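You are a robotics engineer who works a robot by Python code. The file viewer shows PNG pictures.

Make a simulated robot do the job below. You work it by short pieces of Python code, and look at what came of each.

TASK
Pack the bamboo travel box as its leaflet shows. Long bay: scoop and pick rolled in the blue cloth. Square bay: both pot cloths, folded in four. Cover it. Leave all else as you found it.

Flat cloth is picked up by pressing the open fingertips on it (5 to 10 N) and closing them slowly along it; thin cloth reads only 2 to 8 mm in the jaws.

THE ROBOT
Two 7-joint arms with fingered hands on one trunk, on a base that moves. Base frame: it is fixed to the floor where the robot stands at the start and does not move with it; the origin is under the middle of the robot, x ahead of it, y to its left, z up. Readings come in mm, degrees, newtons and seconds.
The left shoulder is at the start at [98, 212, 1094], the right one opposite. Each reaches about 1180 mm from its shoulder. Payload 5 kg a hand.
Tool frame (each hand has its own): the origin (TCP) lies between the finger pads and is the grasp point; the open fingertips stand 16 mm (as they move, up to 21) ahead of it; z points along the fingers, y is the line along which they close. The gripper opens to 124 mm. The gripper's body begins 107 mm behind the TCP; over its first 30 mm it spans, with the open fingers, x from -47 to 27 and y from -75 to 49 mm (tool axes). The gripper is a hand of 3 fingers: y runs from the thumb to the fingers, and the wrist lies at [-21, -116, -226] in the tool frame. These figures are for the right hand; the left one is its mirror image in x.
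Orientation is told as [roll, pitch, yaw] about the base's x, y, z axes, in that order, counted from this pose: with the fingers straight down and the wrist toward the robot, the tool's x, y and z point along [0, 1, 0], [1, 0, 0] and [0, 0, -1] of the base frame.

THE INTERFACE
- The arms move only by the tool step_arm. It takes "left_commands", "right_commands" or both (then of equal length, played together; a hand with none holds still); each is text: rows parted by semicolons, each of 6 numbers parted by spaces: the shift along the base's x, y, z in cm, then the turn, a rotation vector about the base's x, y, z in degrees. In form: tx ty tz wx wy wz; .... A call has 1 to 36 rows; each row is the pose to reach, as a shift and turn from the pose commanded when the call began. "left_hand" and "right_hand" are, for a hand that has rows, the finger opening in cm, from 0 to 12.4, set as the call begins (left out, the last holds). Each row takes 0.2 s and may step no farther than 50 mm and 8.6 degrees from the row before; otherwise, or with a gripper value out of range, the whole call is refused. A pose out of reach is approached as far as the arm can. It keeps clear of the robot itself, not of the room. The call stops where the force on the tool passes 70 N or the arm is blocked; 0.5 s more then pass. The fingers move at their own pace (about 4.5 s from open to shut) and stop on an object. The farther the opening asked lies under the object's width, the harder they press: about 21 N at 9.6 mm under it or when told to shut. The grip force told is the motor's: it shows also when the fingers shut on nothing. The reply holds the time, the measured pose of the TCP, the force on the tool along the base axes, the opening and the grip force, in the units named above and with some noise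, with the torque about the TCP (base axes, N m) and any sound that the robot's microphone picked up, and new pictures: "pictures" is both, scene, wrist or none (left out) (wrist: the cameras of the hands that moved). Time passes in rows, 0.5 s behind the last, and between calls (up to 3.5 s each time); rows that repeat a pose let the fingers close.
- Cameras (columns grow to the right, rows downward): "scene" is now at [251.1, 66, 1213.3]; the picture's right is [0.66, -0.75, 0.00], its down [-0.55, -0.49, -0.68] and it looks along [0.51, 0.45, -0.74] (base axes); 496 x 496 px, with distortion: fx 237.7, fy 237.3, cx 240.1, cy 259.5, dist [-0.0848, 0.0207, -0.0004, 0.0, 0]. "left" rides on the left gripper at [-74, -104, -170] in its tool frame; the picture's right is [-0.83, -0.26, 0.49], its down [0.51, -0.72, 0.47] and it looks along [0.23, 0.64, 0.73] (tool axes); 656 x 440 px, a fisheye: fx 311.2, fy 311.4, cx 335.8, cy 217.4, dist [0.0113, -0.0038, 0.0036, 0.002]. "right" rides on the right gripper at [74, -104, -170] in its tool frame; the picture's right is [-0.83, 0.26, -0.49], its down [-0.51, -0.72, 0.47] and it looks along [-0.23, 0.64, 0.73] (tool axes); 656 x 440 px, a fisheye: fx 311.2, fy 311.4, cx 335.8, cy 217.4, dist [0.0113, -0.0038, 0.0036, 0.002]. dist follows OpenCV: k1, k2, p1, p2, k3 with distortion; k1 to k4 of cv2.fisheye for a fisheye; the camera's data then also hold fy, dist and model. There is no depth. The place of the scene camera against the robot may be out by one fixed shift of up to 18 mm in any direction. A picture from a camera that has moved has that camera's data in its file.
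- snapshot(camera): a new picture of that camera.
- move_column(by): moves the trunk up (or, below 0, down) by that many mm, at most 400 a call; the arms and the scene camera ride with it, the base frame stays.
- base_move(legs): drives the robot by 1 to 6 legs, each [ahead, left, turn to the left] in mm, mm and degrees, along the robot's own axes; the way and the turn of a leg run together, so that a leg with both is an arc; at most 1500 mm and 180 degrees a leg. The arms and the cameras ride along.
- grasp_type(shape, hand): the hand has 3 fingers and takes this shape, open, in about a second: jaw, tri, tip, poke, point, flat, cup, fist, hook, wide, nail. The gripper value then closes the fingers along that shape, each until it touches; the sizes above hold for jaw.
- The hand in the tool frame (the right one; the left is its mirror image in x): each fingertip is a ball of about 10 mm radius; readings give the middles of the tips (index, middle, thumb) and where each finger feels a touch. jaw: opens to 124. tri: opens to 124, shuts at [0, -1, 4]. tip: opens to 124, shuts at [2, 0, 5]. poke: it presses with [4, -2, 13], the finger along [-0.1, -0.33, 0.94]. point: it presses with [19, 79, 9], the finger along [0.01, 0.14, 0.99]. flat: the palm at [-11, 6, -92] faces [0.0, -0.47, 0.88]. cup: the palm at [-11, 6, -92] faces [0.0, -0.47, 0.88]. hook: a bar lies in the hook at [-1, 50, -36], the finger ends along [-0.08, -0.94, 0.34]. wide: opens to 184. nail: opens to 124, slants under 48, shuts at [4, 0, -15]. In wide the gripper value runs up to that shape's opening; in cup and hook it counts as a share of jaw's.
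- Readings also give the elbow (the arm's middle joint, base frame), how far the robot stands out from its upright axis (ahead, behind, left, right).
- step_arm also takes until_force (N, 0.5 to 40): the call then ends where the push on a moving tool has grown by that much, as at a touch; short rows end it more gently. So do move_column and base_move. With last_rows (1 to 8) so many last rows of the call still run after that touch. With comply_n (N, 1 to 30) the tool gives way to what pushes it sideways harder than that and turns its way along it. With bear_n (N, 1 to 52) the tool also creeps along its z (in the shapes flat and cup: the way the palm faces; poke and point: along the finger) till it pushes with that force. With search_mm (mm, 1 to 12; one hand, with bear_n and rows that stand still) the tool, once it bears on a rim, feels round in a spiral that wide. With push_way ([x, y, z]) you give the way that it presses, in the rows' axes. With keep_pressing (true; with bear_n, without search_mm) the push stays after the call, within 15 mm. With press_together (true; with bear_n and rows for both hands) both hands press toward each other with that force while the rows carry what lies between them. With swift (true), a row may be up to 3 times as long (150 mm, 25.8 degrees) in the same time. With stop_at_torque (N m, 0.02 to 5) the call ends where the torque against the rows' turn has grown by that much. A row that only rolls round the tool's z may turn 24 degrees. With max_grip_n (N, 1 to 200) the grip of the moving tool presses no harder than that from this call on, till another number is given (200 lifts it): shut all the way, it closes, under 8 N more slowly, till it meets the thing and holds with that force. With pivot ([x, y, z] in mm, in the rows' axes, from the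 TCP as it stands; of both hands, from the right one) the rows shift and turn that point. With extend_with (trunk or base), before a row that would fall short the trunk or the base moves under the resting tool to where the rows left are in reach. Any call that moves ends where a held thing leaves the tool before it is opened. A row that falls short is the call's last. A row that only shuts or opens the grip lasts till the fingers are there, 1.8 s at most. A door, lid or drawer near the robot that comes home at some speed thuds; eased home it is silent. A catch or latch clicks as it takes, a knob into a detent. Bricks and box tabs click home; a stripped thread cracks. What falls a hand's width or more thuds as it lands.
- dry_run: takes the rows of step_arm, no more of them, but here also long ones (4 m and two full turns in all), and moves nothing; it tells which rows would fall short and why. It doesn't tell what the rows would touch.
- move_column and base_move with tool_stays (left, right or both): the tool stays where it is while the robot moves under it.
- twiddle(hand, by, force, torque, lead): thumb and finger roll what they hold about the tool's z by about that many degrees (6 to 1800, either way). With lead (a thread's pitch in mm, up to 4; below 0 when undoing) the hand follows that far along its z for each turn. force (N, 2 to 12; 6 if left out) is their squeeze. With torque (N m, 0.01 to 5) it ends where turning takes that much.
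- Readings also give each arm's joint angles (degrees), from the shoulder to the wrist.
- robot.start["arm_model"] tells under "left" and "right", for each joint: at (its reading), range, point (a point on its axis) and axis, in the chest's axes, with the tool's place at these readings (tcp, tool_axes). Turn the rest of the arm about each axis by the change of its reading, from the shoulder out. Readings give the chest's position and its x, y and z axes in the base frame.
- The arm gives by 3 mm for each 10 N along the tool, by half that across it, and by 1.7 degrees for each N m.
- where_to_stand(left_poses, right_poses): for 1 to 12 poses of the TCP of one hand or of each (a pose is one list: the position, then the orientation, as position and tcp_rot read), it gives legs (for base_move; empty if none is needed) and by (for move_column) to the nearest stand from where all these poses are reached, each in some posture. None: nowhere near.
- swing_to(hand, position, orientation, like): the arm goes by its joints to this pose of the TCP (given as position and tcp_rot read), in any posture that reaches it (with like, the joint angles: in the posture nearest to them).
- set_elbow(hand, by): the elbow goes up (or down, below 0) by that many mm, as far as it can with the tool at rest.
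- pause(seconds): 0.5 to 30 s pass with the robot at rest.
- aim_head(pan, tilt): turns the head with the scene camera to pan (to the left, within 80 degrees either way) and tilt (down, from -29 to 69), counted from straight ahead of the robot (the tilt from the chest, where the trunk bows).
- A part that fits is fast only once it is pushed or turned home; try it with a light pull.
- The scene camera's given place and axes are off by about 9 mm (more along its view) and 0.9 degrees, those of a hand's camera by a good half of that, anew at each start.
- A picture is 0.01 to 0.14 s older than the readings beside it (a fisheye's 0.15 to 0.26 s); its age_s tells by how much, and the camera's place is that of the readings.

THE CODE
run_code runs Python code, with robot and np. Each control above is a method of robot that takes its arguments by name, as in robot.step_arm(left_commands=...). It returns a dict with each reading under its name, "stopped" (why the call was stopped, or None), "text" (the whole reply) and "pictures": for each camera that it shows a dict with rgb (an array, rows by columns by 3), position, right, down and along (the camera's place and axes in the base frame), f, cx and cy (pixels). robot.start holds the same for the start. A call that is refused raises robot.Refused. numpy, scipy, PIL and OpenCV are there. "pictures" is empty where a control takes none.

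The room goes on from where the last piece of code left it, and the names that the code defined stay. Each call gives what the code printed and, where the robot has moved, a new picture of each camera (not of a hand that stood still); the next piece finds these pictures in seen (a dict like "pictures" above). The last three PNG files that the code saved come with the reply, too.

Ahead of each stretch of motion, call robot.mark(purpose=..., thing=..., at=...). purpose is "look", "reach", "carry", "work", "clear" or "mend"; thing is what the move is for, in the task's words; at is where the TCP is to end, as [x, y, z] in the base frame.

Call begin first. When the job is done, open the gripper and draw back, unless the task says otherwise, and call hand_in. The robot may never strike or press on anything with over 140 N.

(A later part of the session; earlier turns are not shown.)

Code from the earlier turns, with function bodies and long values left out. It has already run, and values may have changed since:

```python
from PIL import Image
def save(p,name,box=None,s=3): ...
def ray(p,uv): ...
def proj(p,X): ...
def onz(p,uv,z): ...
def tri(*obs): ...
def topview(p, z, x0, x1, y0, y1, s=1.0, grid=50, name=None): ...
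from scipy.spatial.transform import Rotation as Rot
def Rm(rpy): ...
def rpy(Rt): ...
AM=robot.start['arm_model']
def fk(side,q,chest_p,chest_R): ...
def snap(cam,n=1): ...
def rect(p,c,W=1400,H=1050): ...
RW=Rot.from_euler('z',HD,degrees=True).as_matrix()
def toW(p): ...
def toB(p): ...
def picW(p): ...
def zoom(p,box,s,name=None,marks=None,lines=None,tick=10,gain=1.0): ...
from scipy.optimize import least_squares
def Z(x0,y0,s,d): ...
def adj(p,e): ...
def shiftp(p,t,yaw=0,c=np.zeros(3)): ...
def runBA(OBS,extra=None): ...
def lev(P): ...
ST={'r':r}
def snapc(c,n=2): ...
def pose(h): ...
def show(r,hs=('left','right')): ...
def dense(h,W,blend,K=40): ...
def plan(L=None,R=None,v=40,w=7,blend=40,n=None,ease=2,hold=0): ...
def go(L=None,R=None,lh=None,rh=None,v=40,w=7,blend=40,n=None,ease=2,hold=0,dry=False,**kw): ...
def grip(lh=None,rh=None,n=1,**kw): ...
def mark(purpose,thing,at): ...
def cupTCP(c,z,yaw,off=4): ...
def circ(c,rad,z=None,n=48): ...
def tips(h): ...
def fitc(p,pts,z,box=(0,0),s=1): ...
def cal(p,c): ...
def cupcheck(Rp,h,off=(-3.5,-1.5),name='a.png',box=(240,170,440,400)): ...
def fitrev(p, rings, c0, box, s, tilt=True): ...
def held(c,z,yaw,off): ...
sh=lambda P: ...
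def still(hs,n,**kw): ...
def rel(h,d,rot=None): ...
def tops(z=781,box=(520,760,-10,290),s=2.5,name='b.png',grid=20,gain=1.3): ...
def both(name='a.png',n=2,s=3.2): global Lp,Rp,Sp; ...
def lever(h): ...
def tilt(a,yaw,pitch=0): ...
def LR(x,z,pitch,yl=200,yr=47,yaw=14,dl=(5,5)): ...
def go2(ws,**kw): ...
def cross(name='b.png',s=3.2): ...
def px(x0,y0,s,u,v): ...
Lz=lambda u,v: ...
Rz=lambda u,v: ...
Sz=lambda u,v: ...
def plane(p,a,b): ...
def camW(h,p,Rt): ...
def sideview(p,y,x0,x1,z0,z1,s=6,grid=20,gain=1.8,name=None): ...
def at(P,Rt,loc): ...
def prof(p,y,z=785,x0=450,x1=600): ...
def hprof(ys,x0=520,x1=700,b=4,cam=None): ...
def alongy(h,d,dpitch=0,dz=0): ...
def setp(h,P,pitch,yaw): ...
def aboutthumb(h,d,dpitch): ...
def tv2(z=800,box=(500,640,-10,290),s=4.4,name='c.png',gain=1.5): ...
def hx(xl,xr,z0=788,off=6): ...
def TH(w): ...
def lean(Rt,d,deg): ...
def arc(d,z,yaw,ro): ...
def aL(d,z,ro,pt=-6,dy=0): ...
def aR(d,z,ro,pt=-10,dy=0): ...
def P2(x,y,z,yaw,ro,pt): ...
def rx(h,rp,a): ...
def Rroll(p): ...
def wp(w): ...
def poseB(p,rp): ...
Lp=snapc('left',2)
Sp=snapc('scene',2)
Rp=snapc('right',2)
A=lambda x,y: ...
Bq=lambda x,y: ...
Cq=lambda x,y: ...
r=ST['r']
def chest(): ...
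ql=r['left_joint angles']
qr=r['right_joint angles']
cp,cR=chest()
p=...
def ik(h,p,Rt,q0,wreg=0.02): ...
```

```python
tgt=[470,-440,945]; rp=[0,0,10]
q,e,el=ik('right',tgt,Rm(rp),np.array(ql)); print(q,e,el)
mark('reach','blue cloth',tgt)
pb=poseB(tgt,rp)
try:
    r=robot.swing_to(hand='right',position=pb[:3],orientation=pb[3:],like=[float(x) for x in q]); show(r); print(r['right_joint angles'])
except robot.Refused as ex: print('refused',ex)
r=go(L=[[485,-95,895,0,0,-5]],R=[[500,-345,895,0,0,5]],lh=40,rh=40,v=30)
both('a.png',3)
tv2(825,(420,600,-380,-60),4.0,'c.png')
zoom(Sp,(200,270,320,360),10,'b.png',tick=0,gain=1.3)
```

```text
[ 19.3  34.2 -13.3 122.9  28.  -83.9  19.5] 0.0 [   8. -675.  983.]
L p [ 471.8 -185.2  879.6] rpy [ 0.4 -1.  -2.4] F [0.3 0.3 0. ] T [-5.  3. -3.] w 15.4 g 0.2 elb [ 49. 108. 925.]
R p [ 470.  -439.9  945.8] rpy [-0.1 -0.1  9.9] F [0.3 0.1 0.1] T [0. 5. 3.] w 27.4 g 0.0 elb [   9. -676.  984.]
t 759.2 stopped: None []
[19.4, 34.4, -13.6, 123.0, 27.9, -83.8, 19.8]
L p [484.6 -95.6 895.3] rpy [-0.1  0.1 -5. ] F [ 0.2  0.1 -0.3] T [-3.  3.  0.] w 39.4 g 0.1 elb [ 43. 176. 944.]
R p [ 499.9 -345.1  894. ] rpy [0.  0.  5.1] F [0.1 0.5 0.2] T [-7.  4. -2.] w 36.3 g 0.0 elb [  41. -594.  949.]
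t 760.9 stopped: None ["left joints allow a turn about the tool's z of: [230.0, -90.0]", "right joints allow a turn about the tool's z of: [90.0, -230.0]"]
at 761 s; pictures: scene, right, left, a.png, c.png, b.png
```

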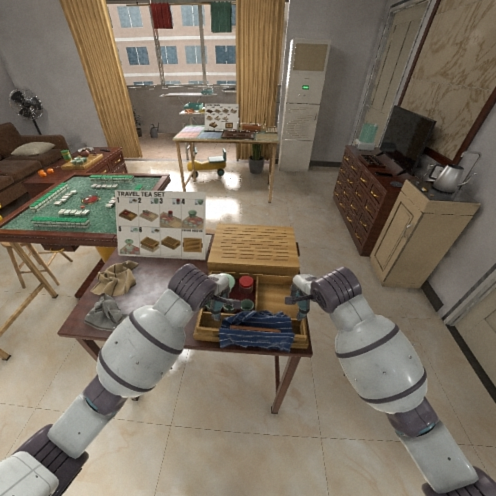

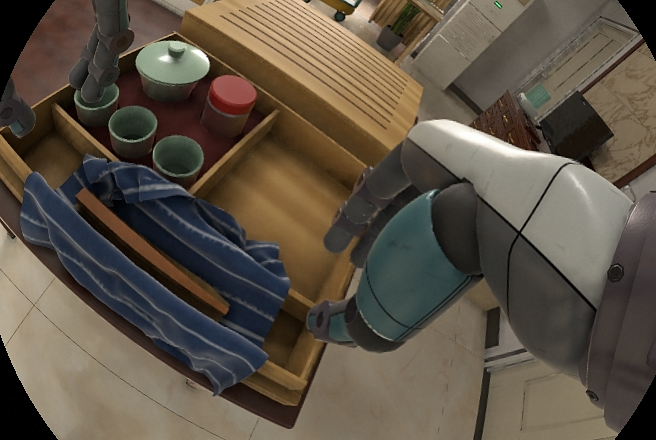

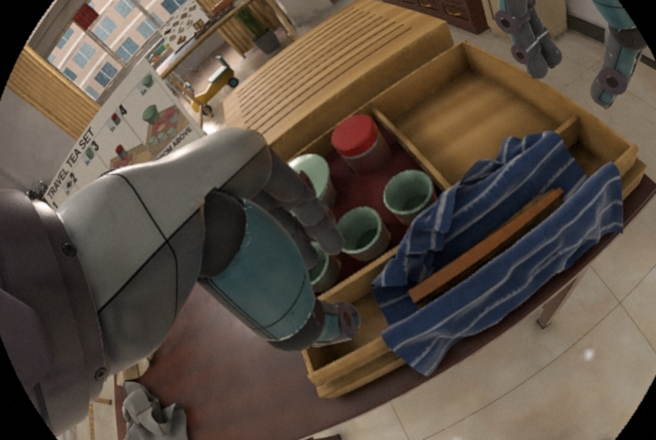

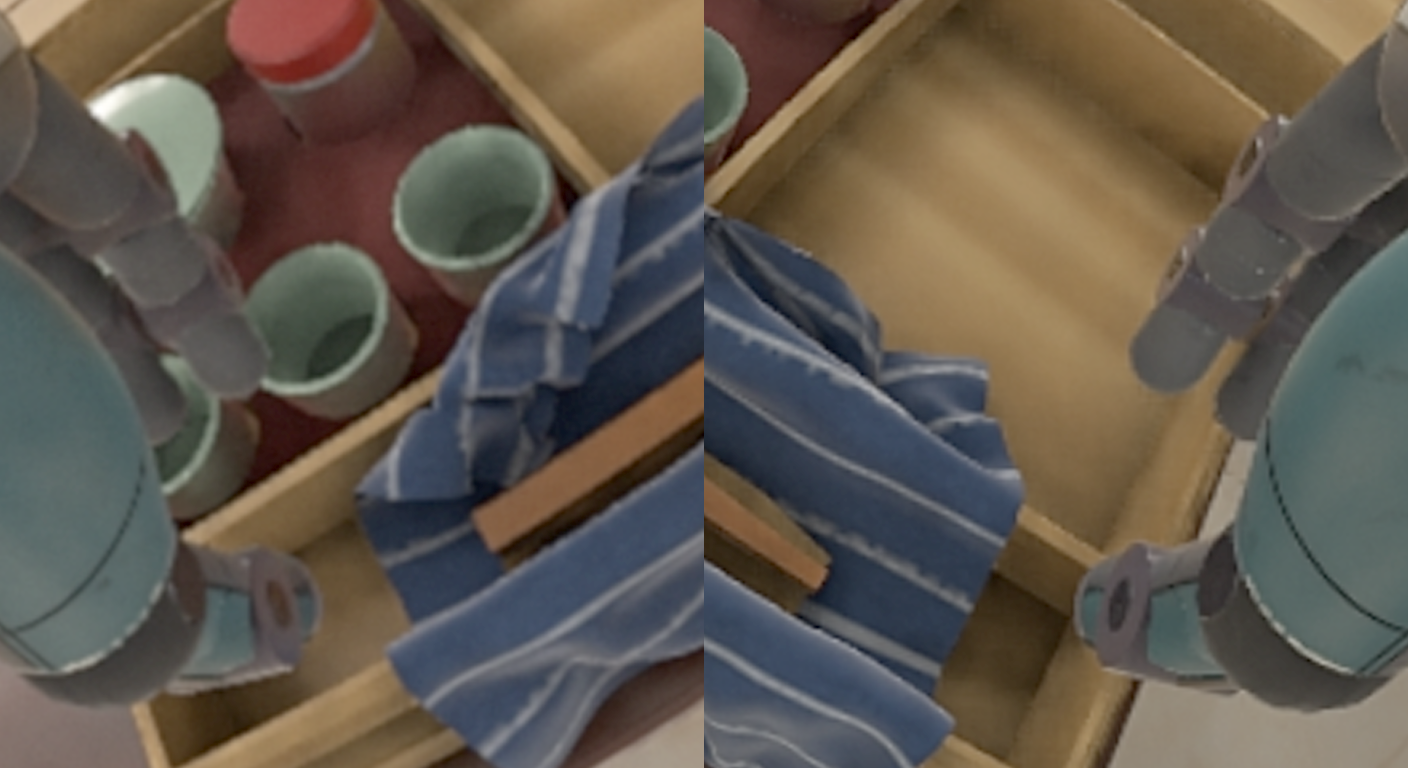

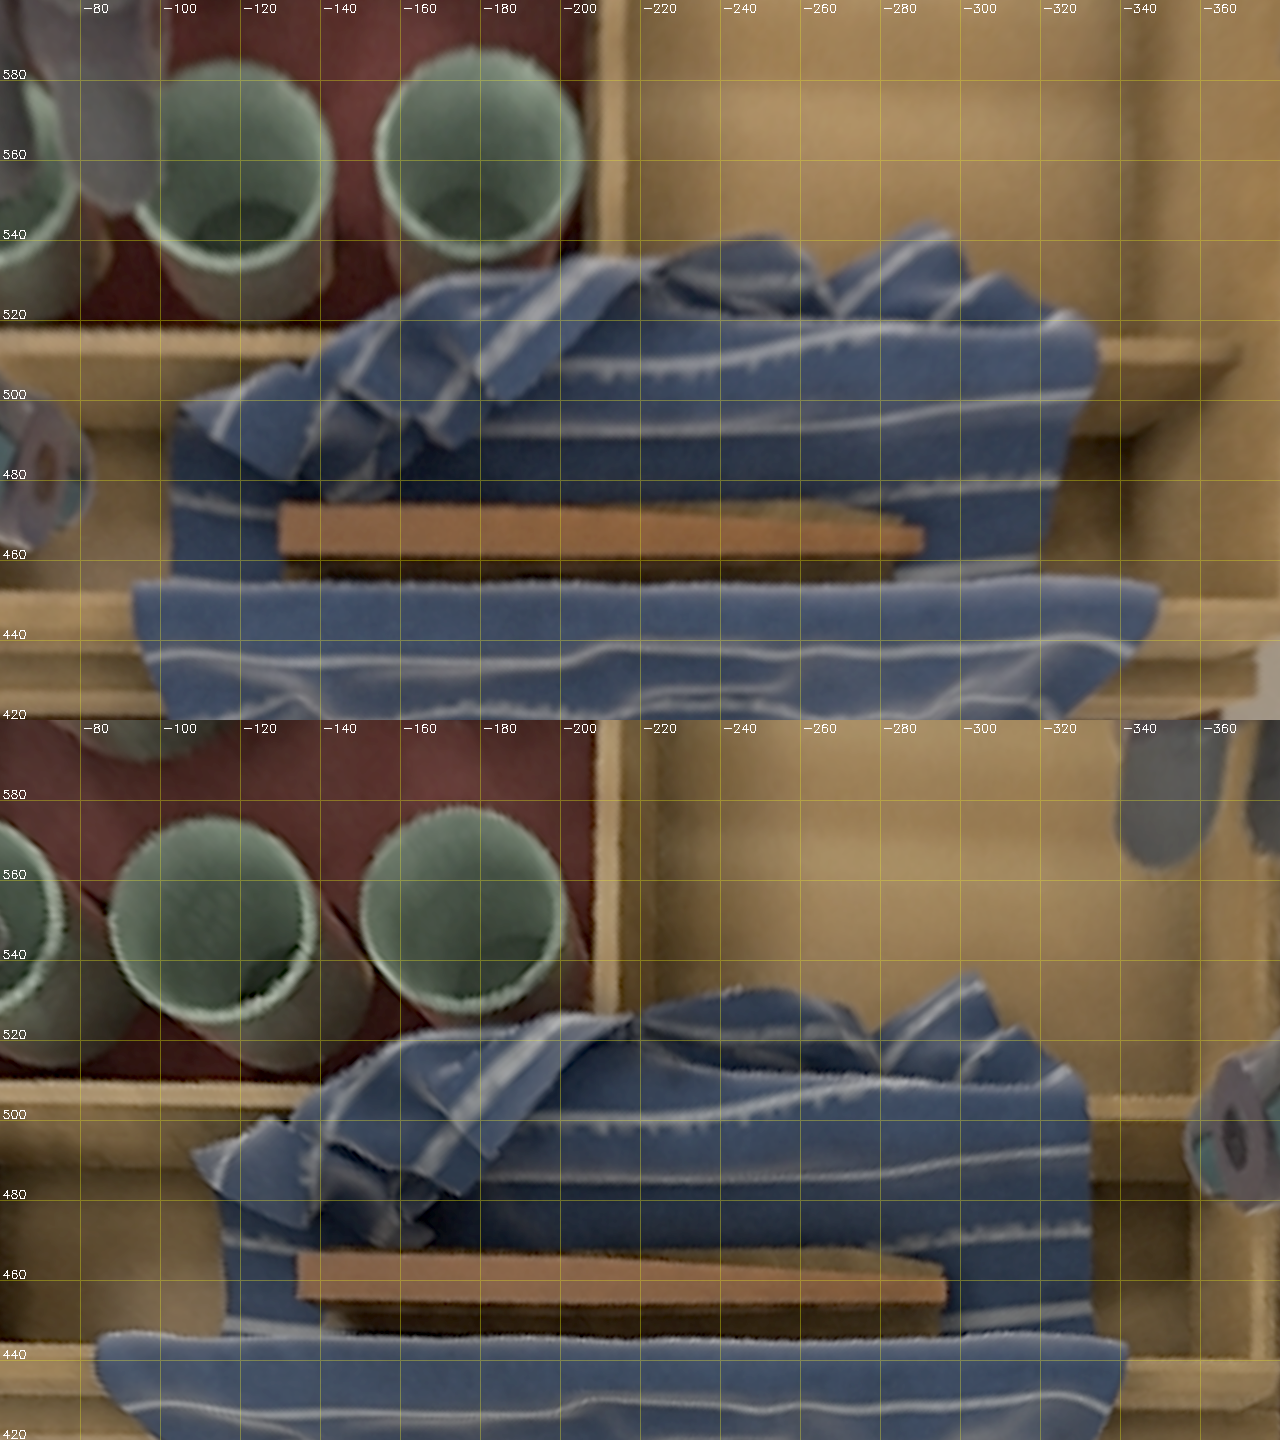

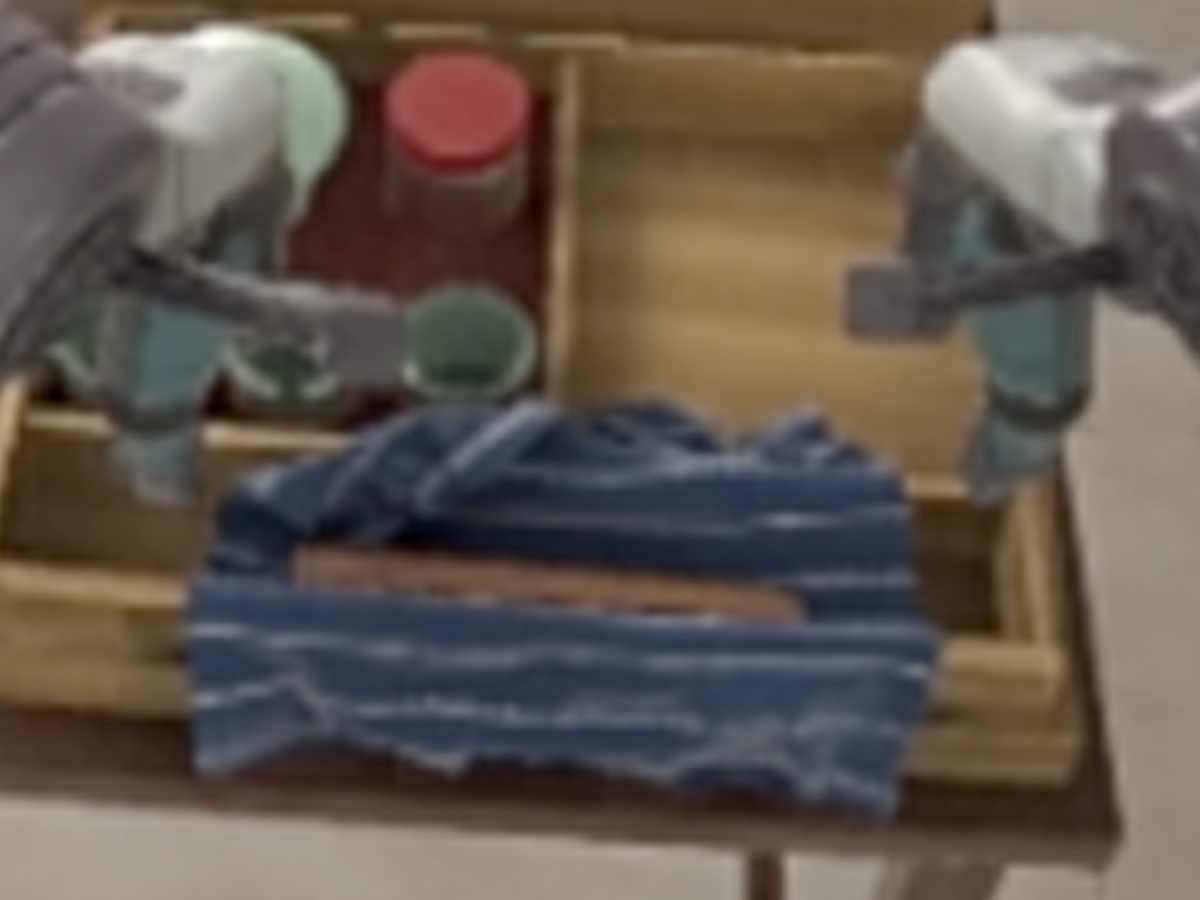

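```python
a=zoom(Lp,(365,175,475,310),6.3,tick=10,gain=1.7); b=zoom(Rp,(55,140,205,240),6.3,tick=10,gain=1.7)
H=max(a.shape[0],b.shape[0]); pad=lambda x:np.pad(x,((0,H-x.shape[0]),(0,0),(0,0)))
Image.fromarray(np.hstack([pad(a),pad(b)])).save('a.png')
a=zoom(Lp,(440,115,580,215),6,tick=10,gain=1.7); b=zoom(Rp,(180,185,300,310),6,tick=10,gain=1.7)
H=max(a.shape[0],b.shape[0])
Image.fromarray(np.hstack([pad(a),pad(b)])).save('b.png')
```

```text
at 761 s; pictures: a.png, b.png
```

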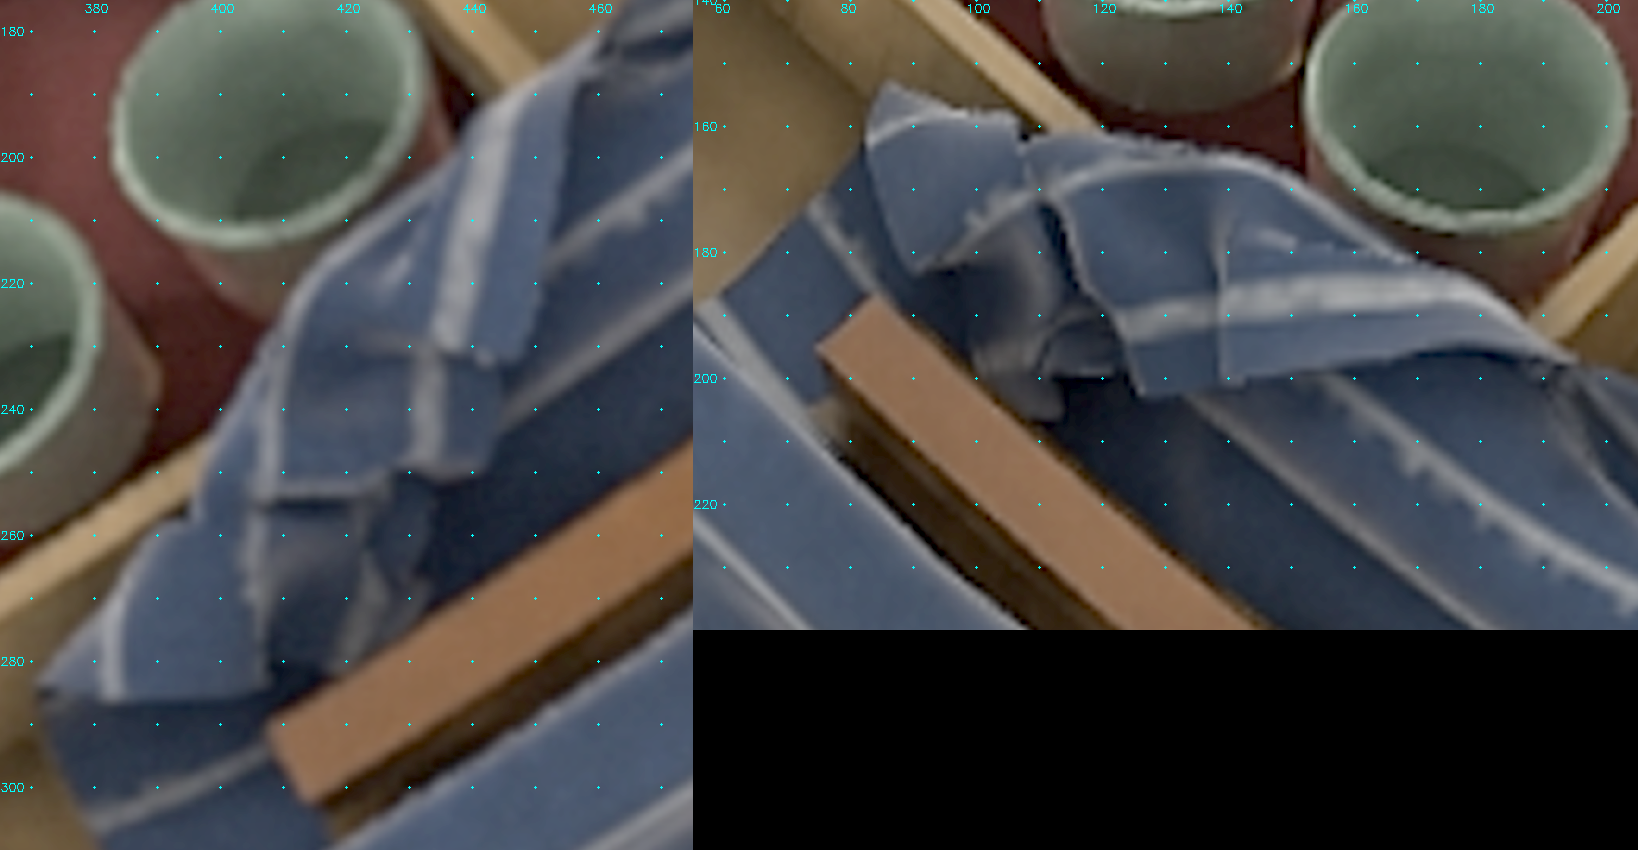

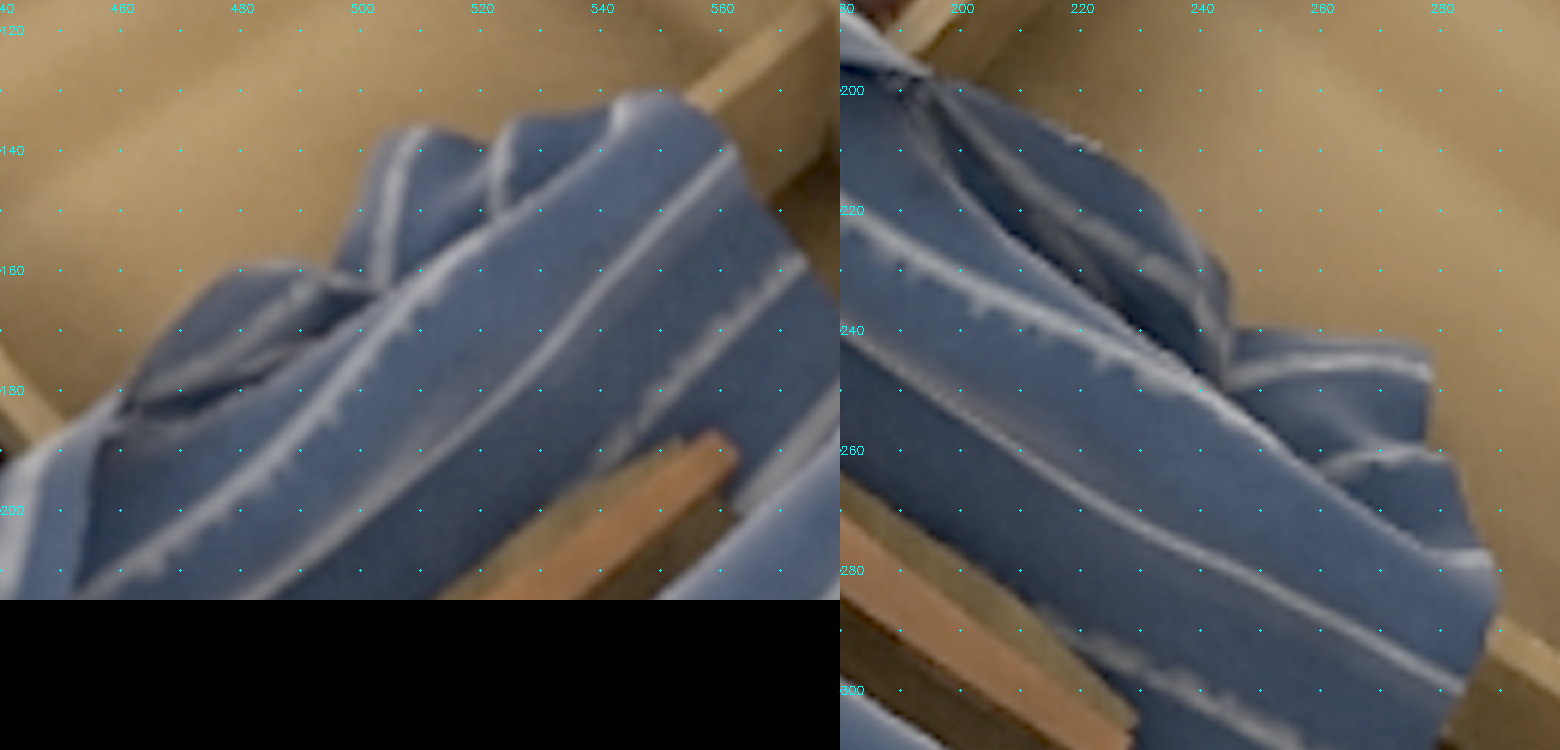

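```python
DLR=np.array([6.,1.,5.])
def shL(p,d=None):
    q=dict(p); q['position']=np.array(p['position'])-(DLR if d is None else d); return q
def st(uL,uR): return tri((shL(Lp),uL),(Rp,uR))
pts={'pick thick far':((407.3,289.5),(83.5,186.5)),'pick thick near':((413.5,302),(74.7,195)),
 'side edge fold':((370.7,284),(86,153)),'s9 at edge':((383,286),(83,163)),'s10 at edge':((407.5,284),(91,183)),
 's10 crease':((407.5,253),(112,171)),'hem crease':((441,250),(126,203)),'s11 crease':((433,250),(123,192)),'hem 2':((447,232),(140,201)),'corner L':((420,282),(113,206)),
 'hem at divider':((458,186),(191,197)),
 'R s11 edge':((511,136.3),(278.5,247)),'R s10 edge':((526,135),(281,261.5)),'R s9 edge':((544,131.5),(288,277.5)),'R s8 edge':((562,140),(284,300)),'R s11 dip':((503.5,163),(245,249.5)),
 'pick thin':((562.5,191),(229,309.5))}
for k,(a,b) in pts.items(): print(k,*st(a,b))
```

```text
pick thick far [ 468.2 -131.8  821.3] [0.1 0.1]
pick thick near [ 457.1 -130.7  819.1] [0.5 0.5]
side edge fold [ 492.8 -105.7  821.3] [0.9 0.9]
s9 at edge [ 481.8 -115.7  826.1] [0.6 0.6]
s10 at edge [ 474.6 -133.8  819.4] [1.2 1.2]
s10 crease [ 490.1 -148.6  835.6] [0.6 0.6]
hem crease [ 482.  -173.4  820.9] [0.5 0.5]
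s11 crease [ 484.1 -167.5  827.8] [1.6 1.6]
hem 2 [ 487.6 -185.7  830.7] [0.4 0.4]
corner L [ 492.  -140.1  765.6] [0.6 0.6]
hem at divider [ 517.  -218.2  834.5] [1.3 1.3]
R s11 edge [ 546.3 -307.5  804.6] [0.5 0.5]
R s10 edge [ 530.5 -315.8  812.2] [0. 0.]
R s9 edge [ 515.6 -327.3  820.7] [0.2 0.2]
R s8 edge [ 496.1 -333.8  818.9] [0.3 0.3]
R s11 dip [ 529.3 -281.4  796. ] [1. 1.]
pick thin [ 463.8 -298.3  806.3] [1.7 1.7]
at 761 s; pictures: none, as the robot has not moved
```

```python
L761,R761=Lp,Rp
mark('reach','blue cloth',[484,-150,825])
r=robot.grasp_type(shape='tip',hand='left'); show(r); print(r['left_fingertips'])
Lp=snapc('left',2); Rp=snapc('right',2)
Image.fromarray(np.hstack([zoom(Lp,(200,100,420,370),3,gain=1.5,tick=0),zoom(Rp,(0,0,220,270),3,gain=1.5,tick=0)])).save('a.png')
```

```text
L p [484.6 -95.1 895.1] rpy [-0.1  0.2 -5. ] F [ 0.3  0.1 -0.4] T [-4.  4.  0.] w 114.3 g 0.0 elb [ 43. 176. 944.]
R p [ 499.8 -345.2  894.1] rpy [0.  0.  5.1] F [ 0.2  0.3 -0.3] T [-4.  2.  0.] w 36.3 g 0.0 elb [  40. -594.  949.]
t 761.8 stopped: None []
[[-1.8, 67.7, 4.5], [13.3, -4.4, -52.2], [-0.2, -70.9, 2.3]]
at 763 s; pictures: scene, left, a.png
```

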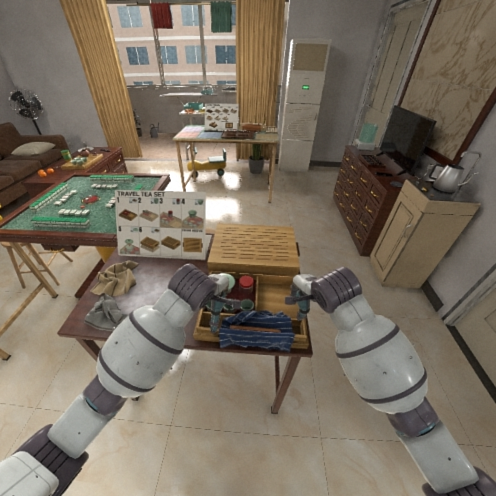

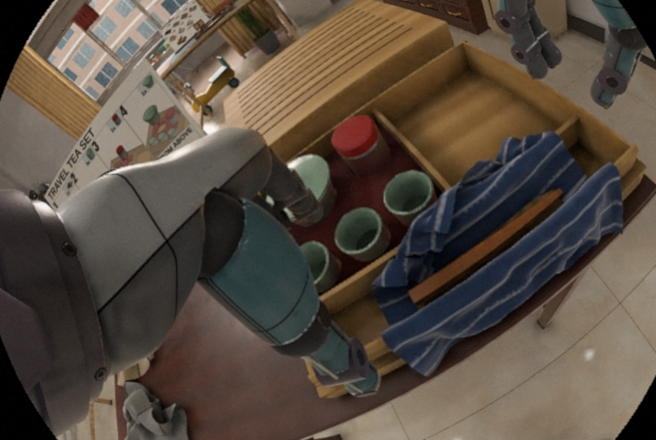

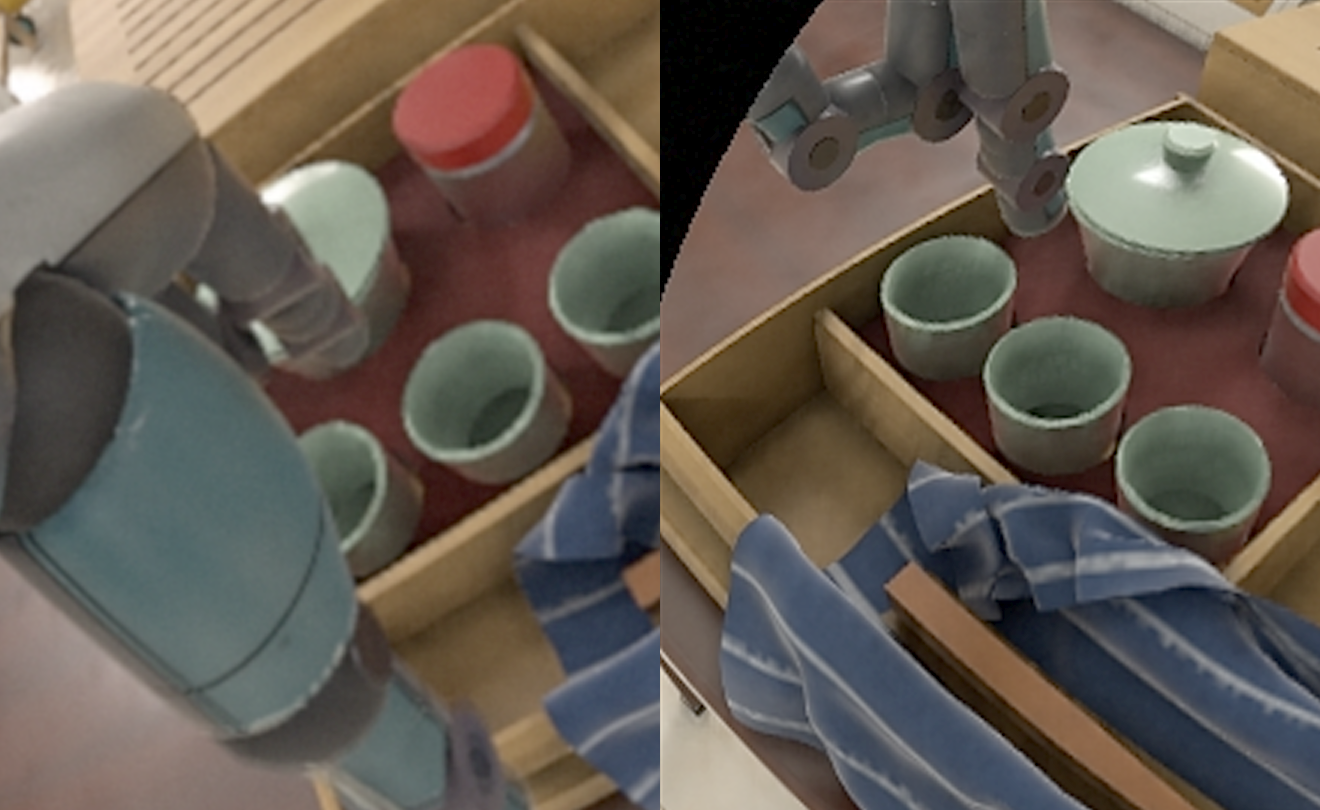

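```python
r=robot.grasp_type(shape='tip',hand='right'); show(r,['right'])
WL=[[488,-125,893,0,0,-50],[490,-150,862,0,-1,-90]]
WR=[[525,-325,890,0,0,50],[545,-303,850,0,-1,90]]
print(robot.dry_run(**plan(WL,WR,30,7))['text'])
r=go(L=WL,R=WR,v=30,w=7,lh=34,rh=36)
print(tips('left'),tips('right'))
both('a.png',3)
tv2(820,(420,600,-380,-60),4.0,'c.png')
```

```text
R p [ 499.7 -345.3  894.1] rpy [0.  0.  5.1] F [ 0.4  0.4 -0.1] T [-6.  7.  0.] w 115.8 g 0.0 elb [  40. -594.  949.]
t 765.6 stopped: None []
every row is in reach
left fingertips at the last pose, as now bent (base frame): [[512.0, 714.0, 860.0], [586.0, 715.0, 918.0], [649.0, 742.0, 859.0]]
right fingertips at the last pose, as now bent (base frame): [[508.0, 656.0, 847.0], [437.0, 628.0, 905.0], [370.0, 627.0, 847.0]]
L p [ 489.8 -149.8  861.2] rpy [ -0.1  -0.9 -89.7] F [ 0.4  0.1 -0.2] T [-5.  9. -3.] w 36.1 g 0.1 elb [ 152.  223. 1022.]
R p [ 544.9 -302.7  849.6] rpy [ 0.1 -0.9 90.1] F [ 0.2  0.3 -0.2] T [-4.  3.  4.] w 36.0 g 0.1 elb [ 172. -618. 1031.]
t 769.6 stopped: None ["left joints allow a turn about the tool's z of: [150.0, -180.0]", "right joints allow a turn about the tool's z of: [190.0, -130.0]"]
[[ 488.2 -176.8  856.3]
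 [ 502.6 -145.2  918.3]
 [ 489.7 -122.8  857.7]] [[ 543.  -275.3  845.3]
 [ 558.3 -307.3  906.5]
 [ 545.  -331.7  845.4]]
at 770 s; pictures: scene, right, left, a.png, c.png
```

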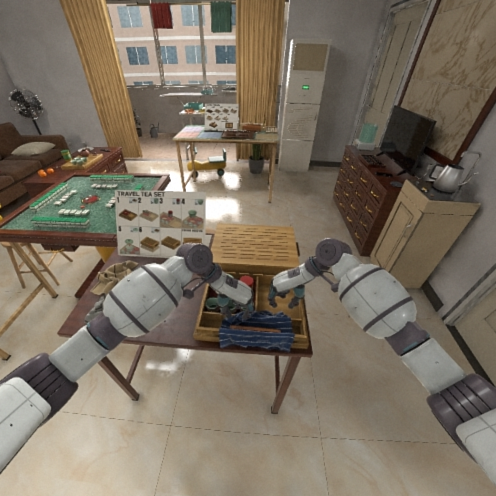

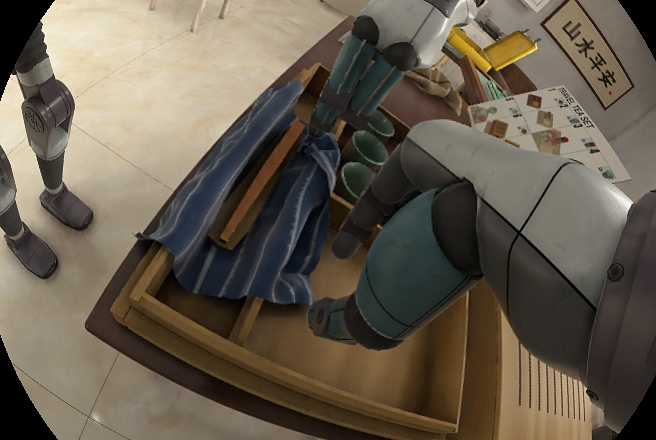

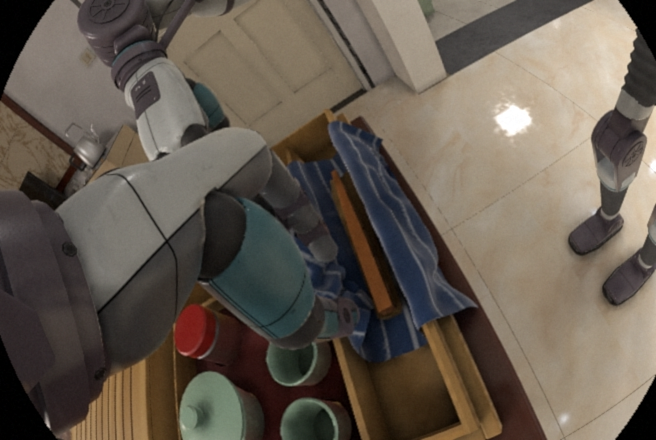

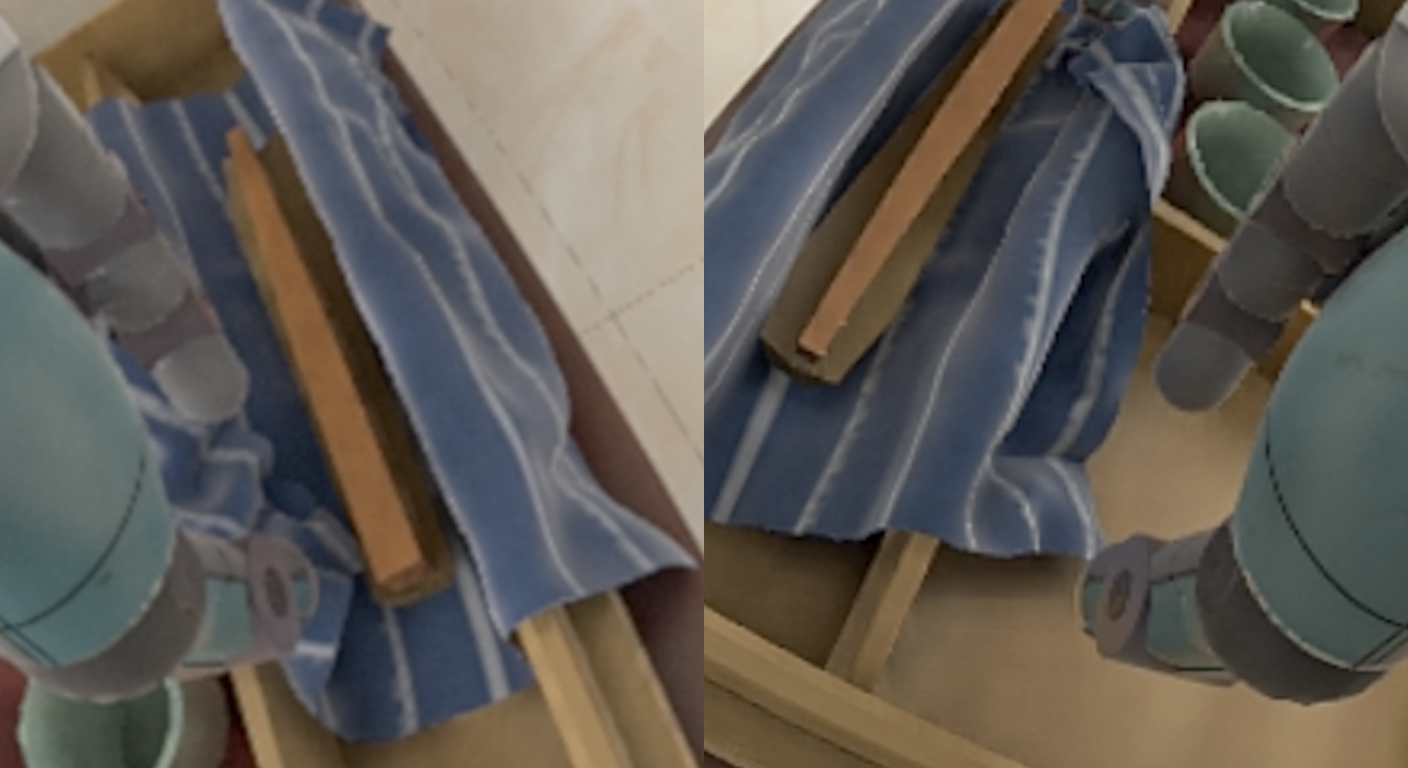

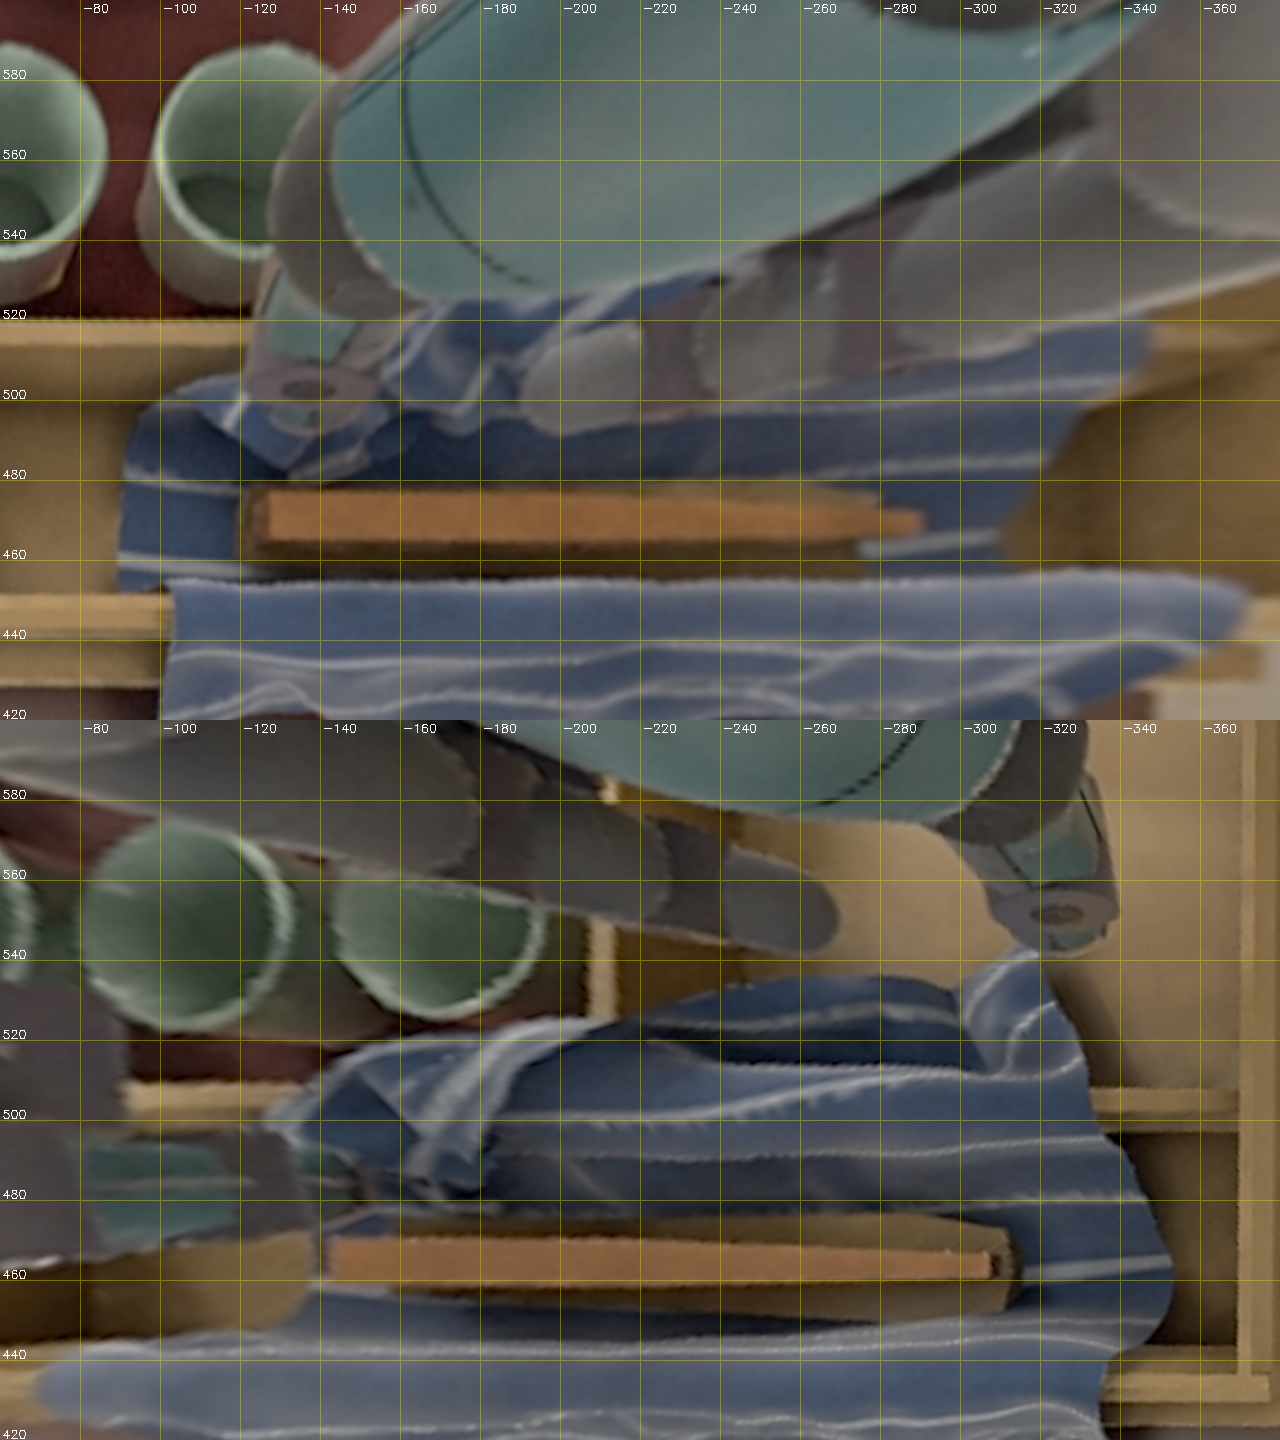

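```python
r=go(L=[[492,-150,826,0,-1,-90]],R=[[538,-301,805,0,-1,90]],n=8,ease=1,until_force=3)
both('a.png',3)
```

```text
L p [ 491.8 -150.2  826.6] rpy [ -0.1  -0.9 -90.2] F [0.3 0.1 0. ] T [-4.  7. -1.] w 29.5 g 1.1 elb [ 148.  215. 1014.]
R p [ 538.2 -301.   805.8] rpy [ 0.1 -0.9 90. ] F [ 0.4  0.1 -0.1] T [-1.  8.  7.] w 36.0 g 0.0 elb [ 161. -612. 1019.]
t 772.1 stopped: None ["left joints allow a turn about the tool's z of: [150.0, -190.0]", "right joints allow a turn about the tool's z of: [200.0, -130.0]"]
at 772 s; pictures: scene, right, left, a.png
```

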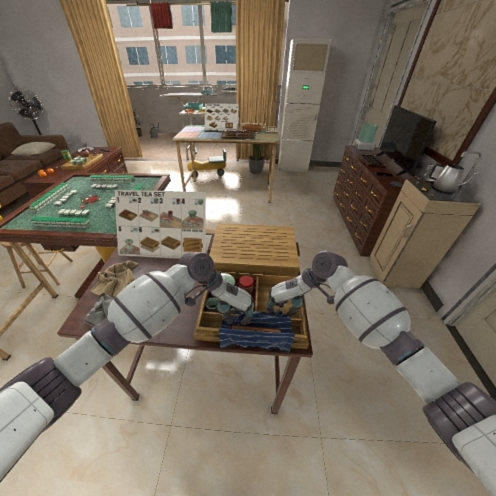

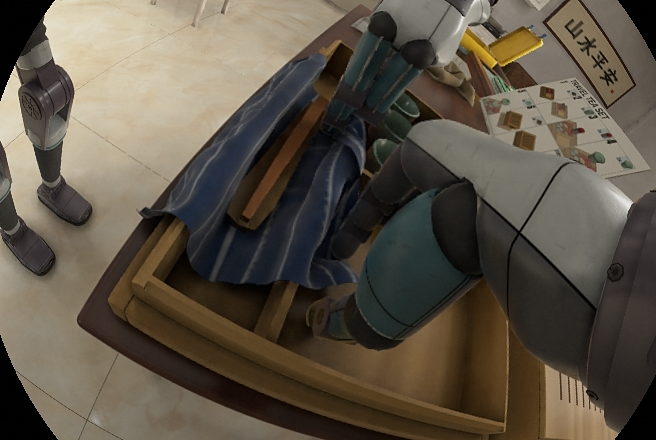

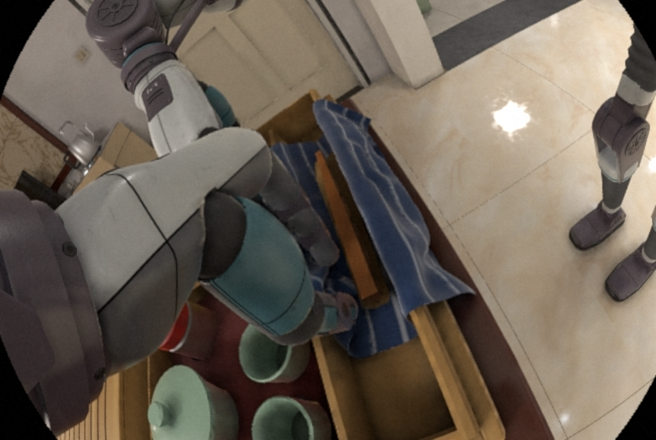

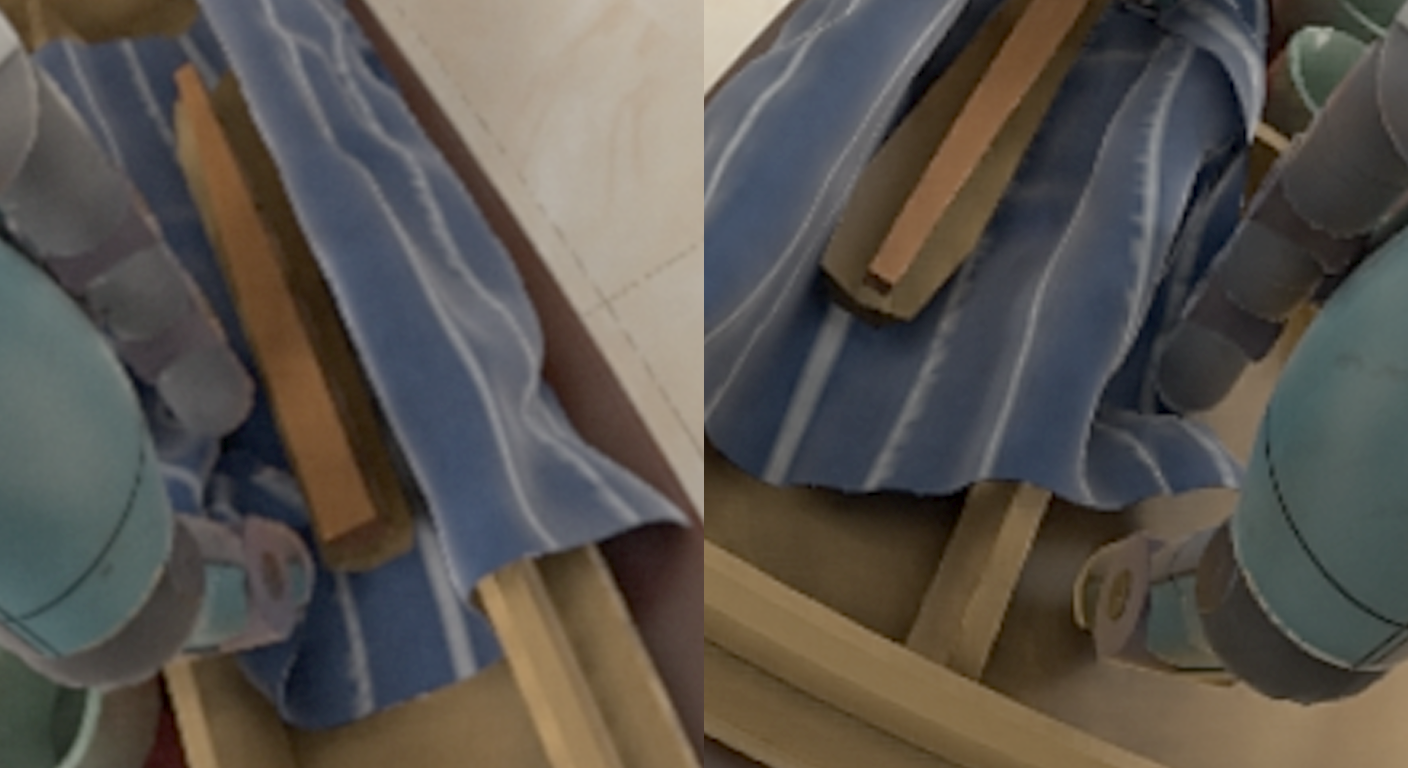

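```python
r=go(L=[[490.5,-149,824,0,-1,-90]],R=[[541,-299,804.5,0,-1,90]],n=3,ease=0.5,hold=8,lh=0,rh=0,max_grip_n=12)
mark('work','blue cloth',[490,-220,870])
r=go(L=[[490,-146,852,0,-1,-90]],R=[[540,-303,835,0,-1,90]],n=4,ease=1)
both('a.png',3)
zoom(Sp,(200,270,320,360),10,'b.png',tick=0,gain=1.3)
```

```text
L p [ 490.8 -149.   824.4] rpy [ -0.1  -0.9 -90.2] F [0.2 0.2 0.1] T [-2.  5. -1.] w 10.2 g 12.4 elb [ 146.  216. 1013.]
R p [ 540.9 -299.   804.2] rpy [ 0.1 -0.9 90. ] F [0.3 0.3 0. ] T [-3.  5.  4.] w 0.0 g 12.2 elb [ 163. -609. 1019.]
t 774.8 stopped: None ["left joints allow a turn about the tool's z of: [150.0, -190.0]", "right joints allow a turn about the tool's z of: [200.0, -130.0]"]
L p [ 490.  -145.9  851.6] rpy [  0.4  -1.4 -89.7] F [0.3 0.1 0.1] T [-4.  6. -3.] w 5.7 g 0.0 elb [ 147.  225. 1019.]
R p [ 540.4 -303.3  834.6] rpy [-0.1 -1.4 90. ] F [ 0.6  0.2 -0.2] T [-3.  8.  7.] w 0.0 g 11.5 elb [ 165. -619. 1026.]
t 776.1 stopped: stopped in row 4 (left hand): the held thing left the tool; the commanded pose is now the measured one ["left joints allow a turn about the tool's z of: [150.0, -180.0]", "right joints allow a turn about the tool's z of: [200.0, -130.0]", 'stopped in row 4 (left hand): the held thing left the tool; the commanded pose is now the measured one']
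at 776 s; pictures: scene, right, left, a.png, b.png
```

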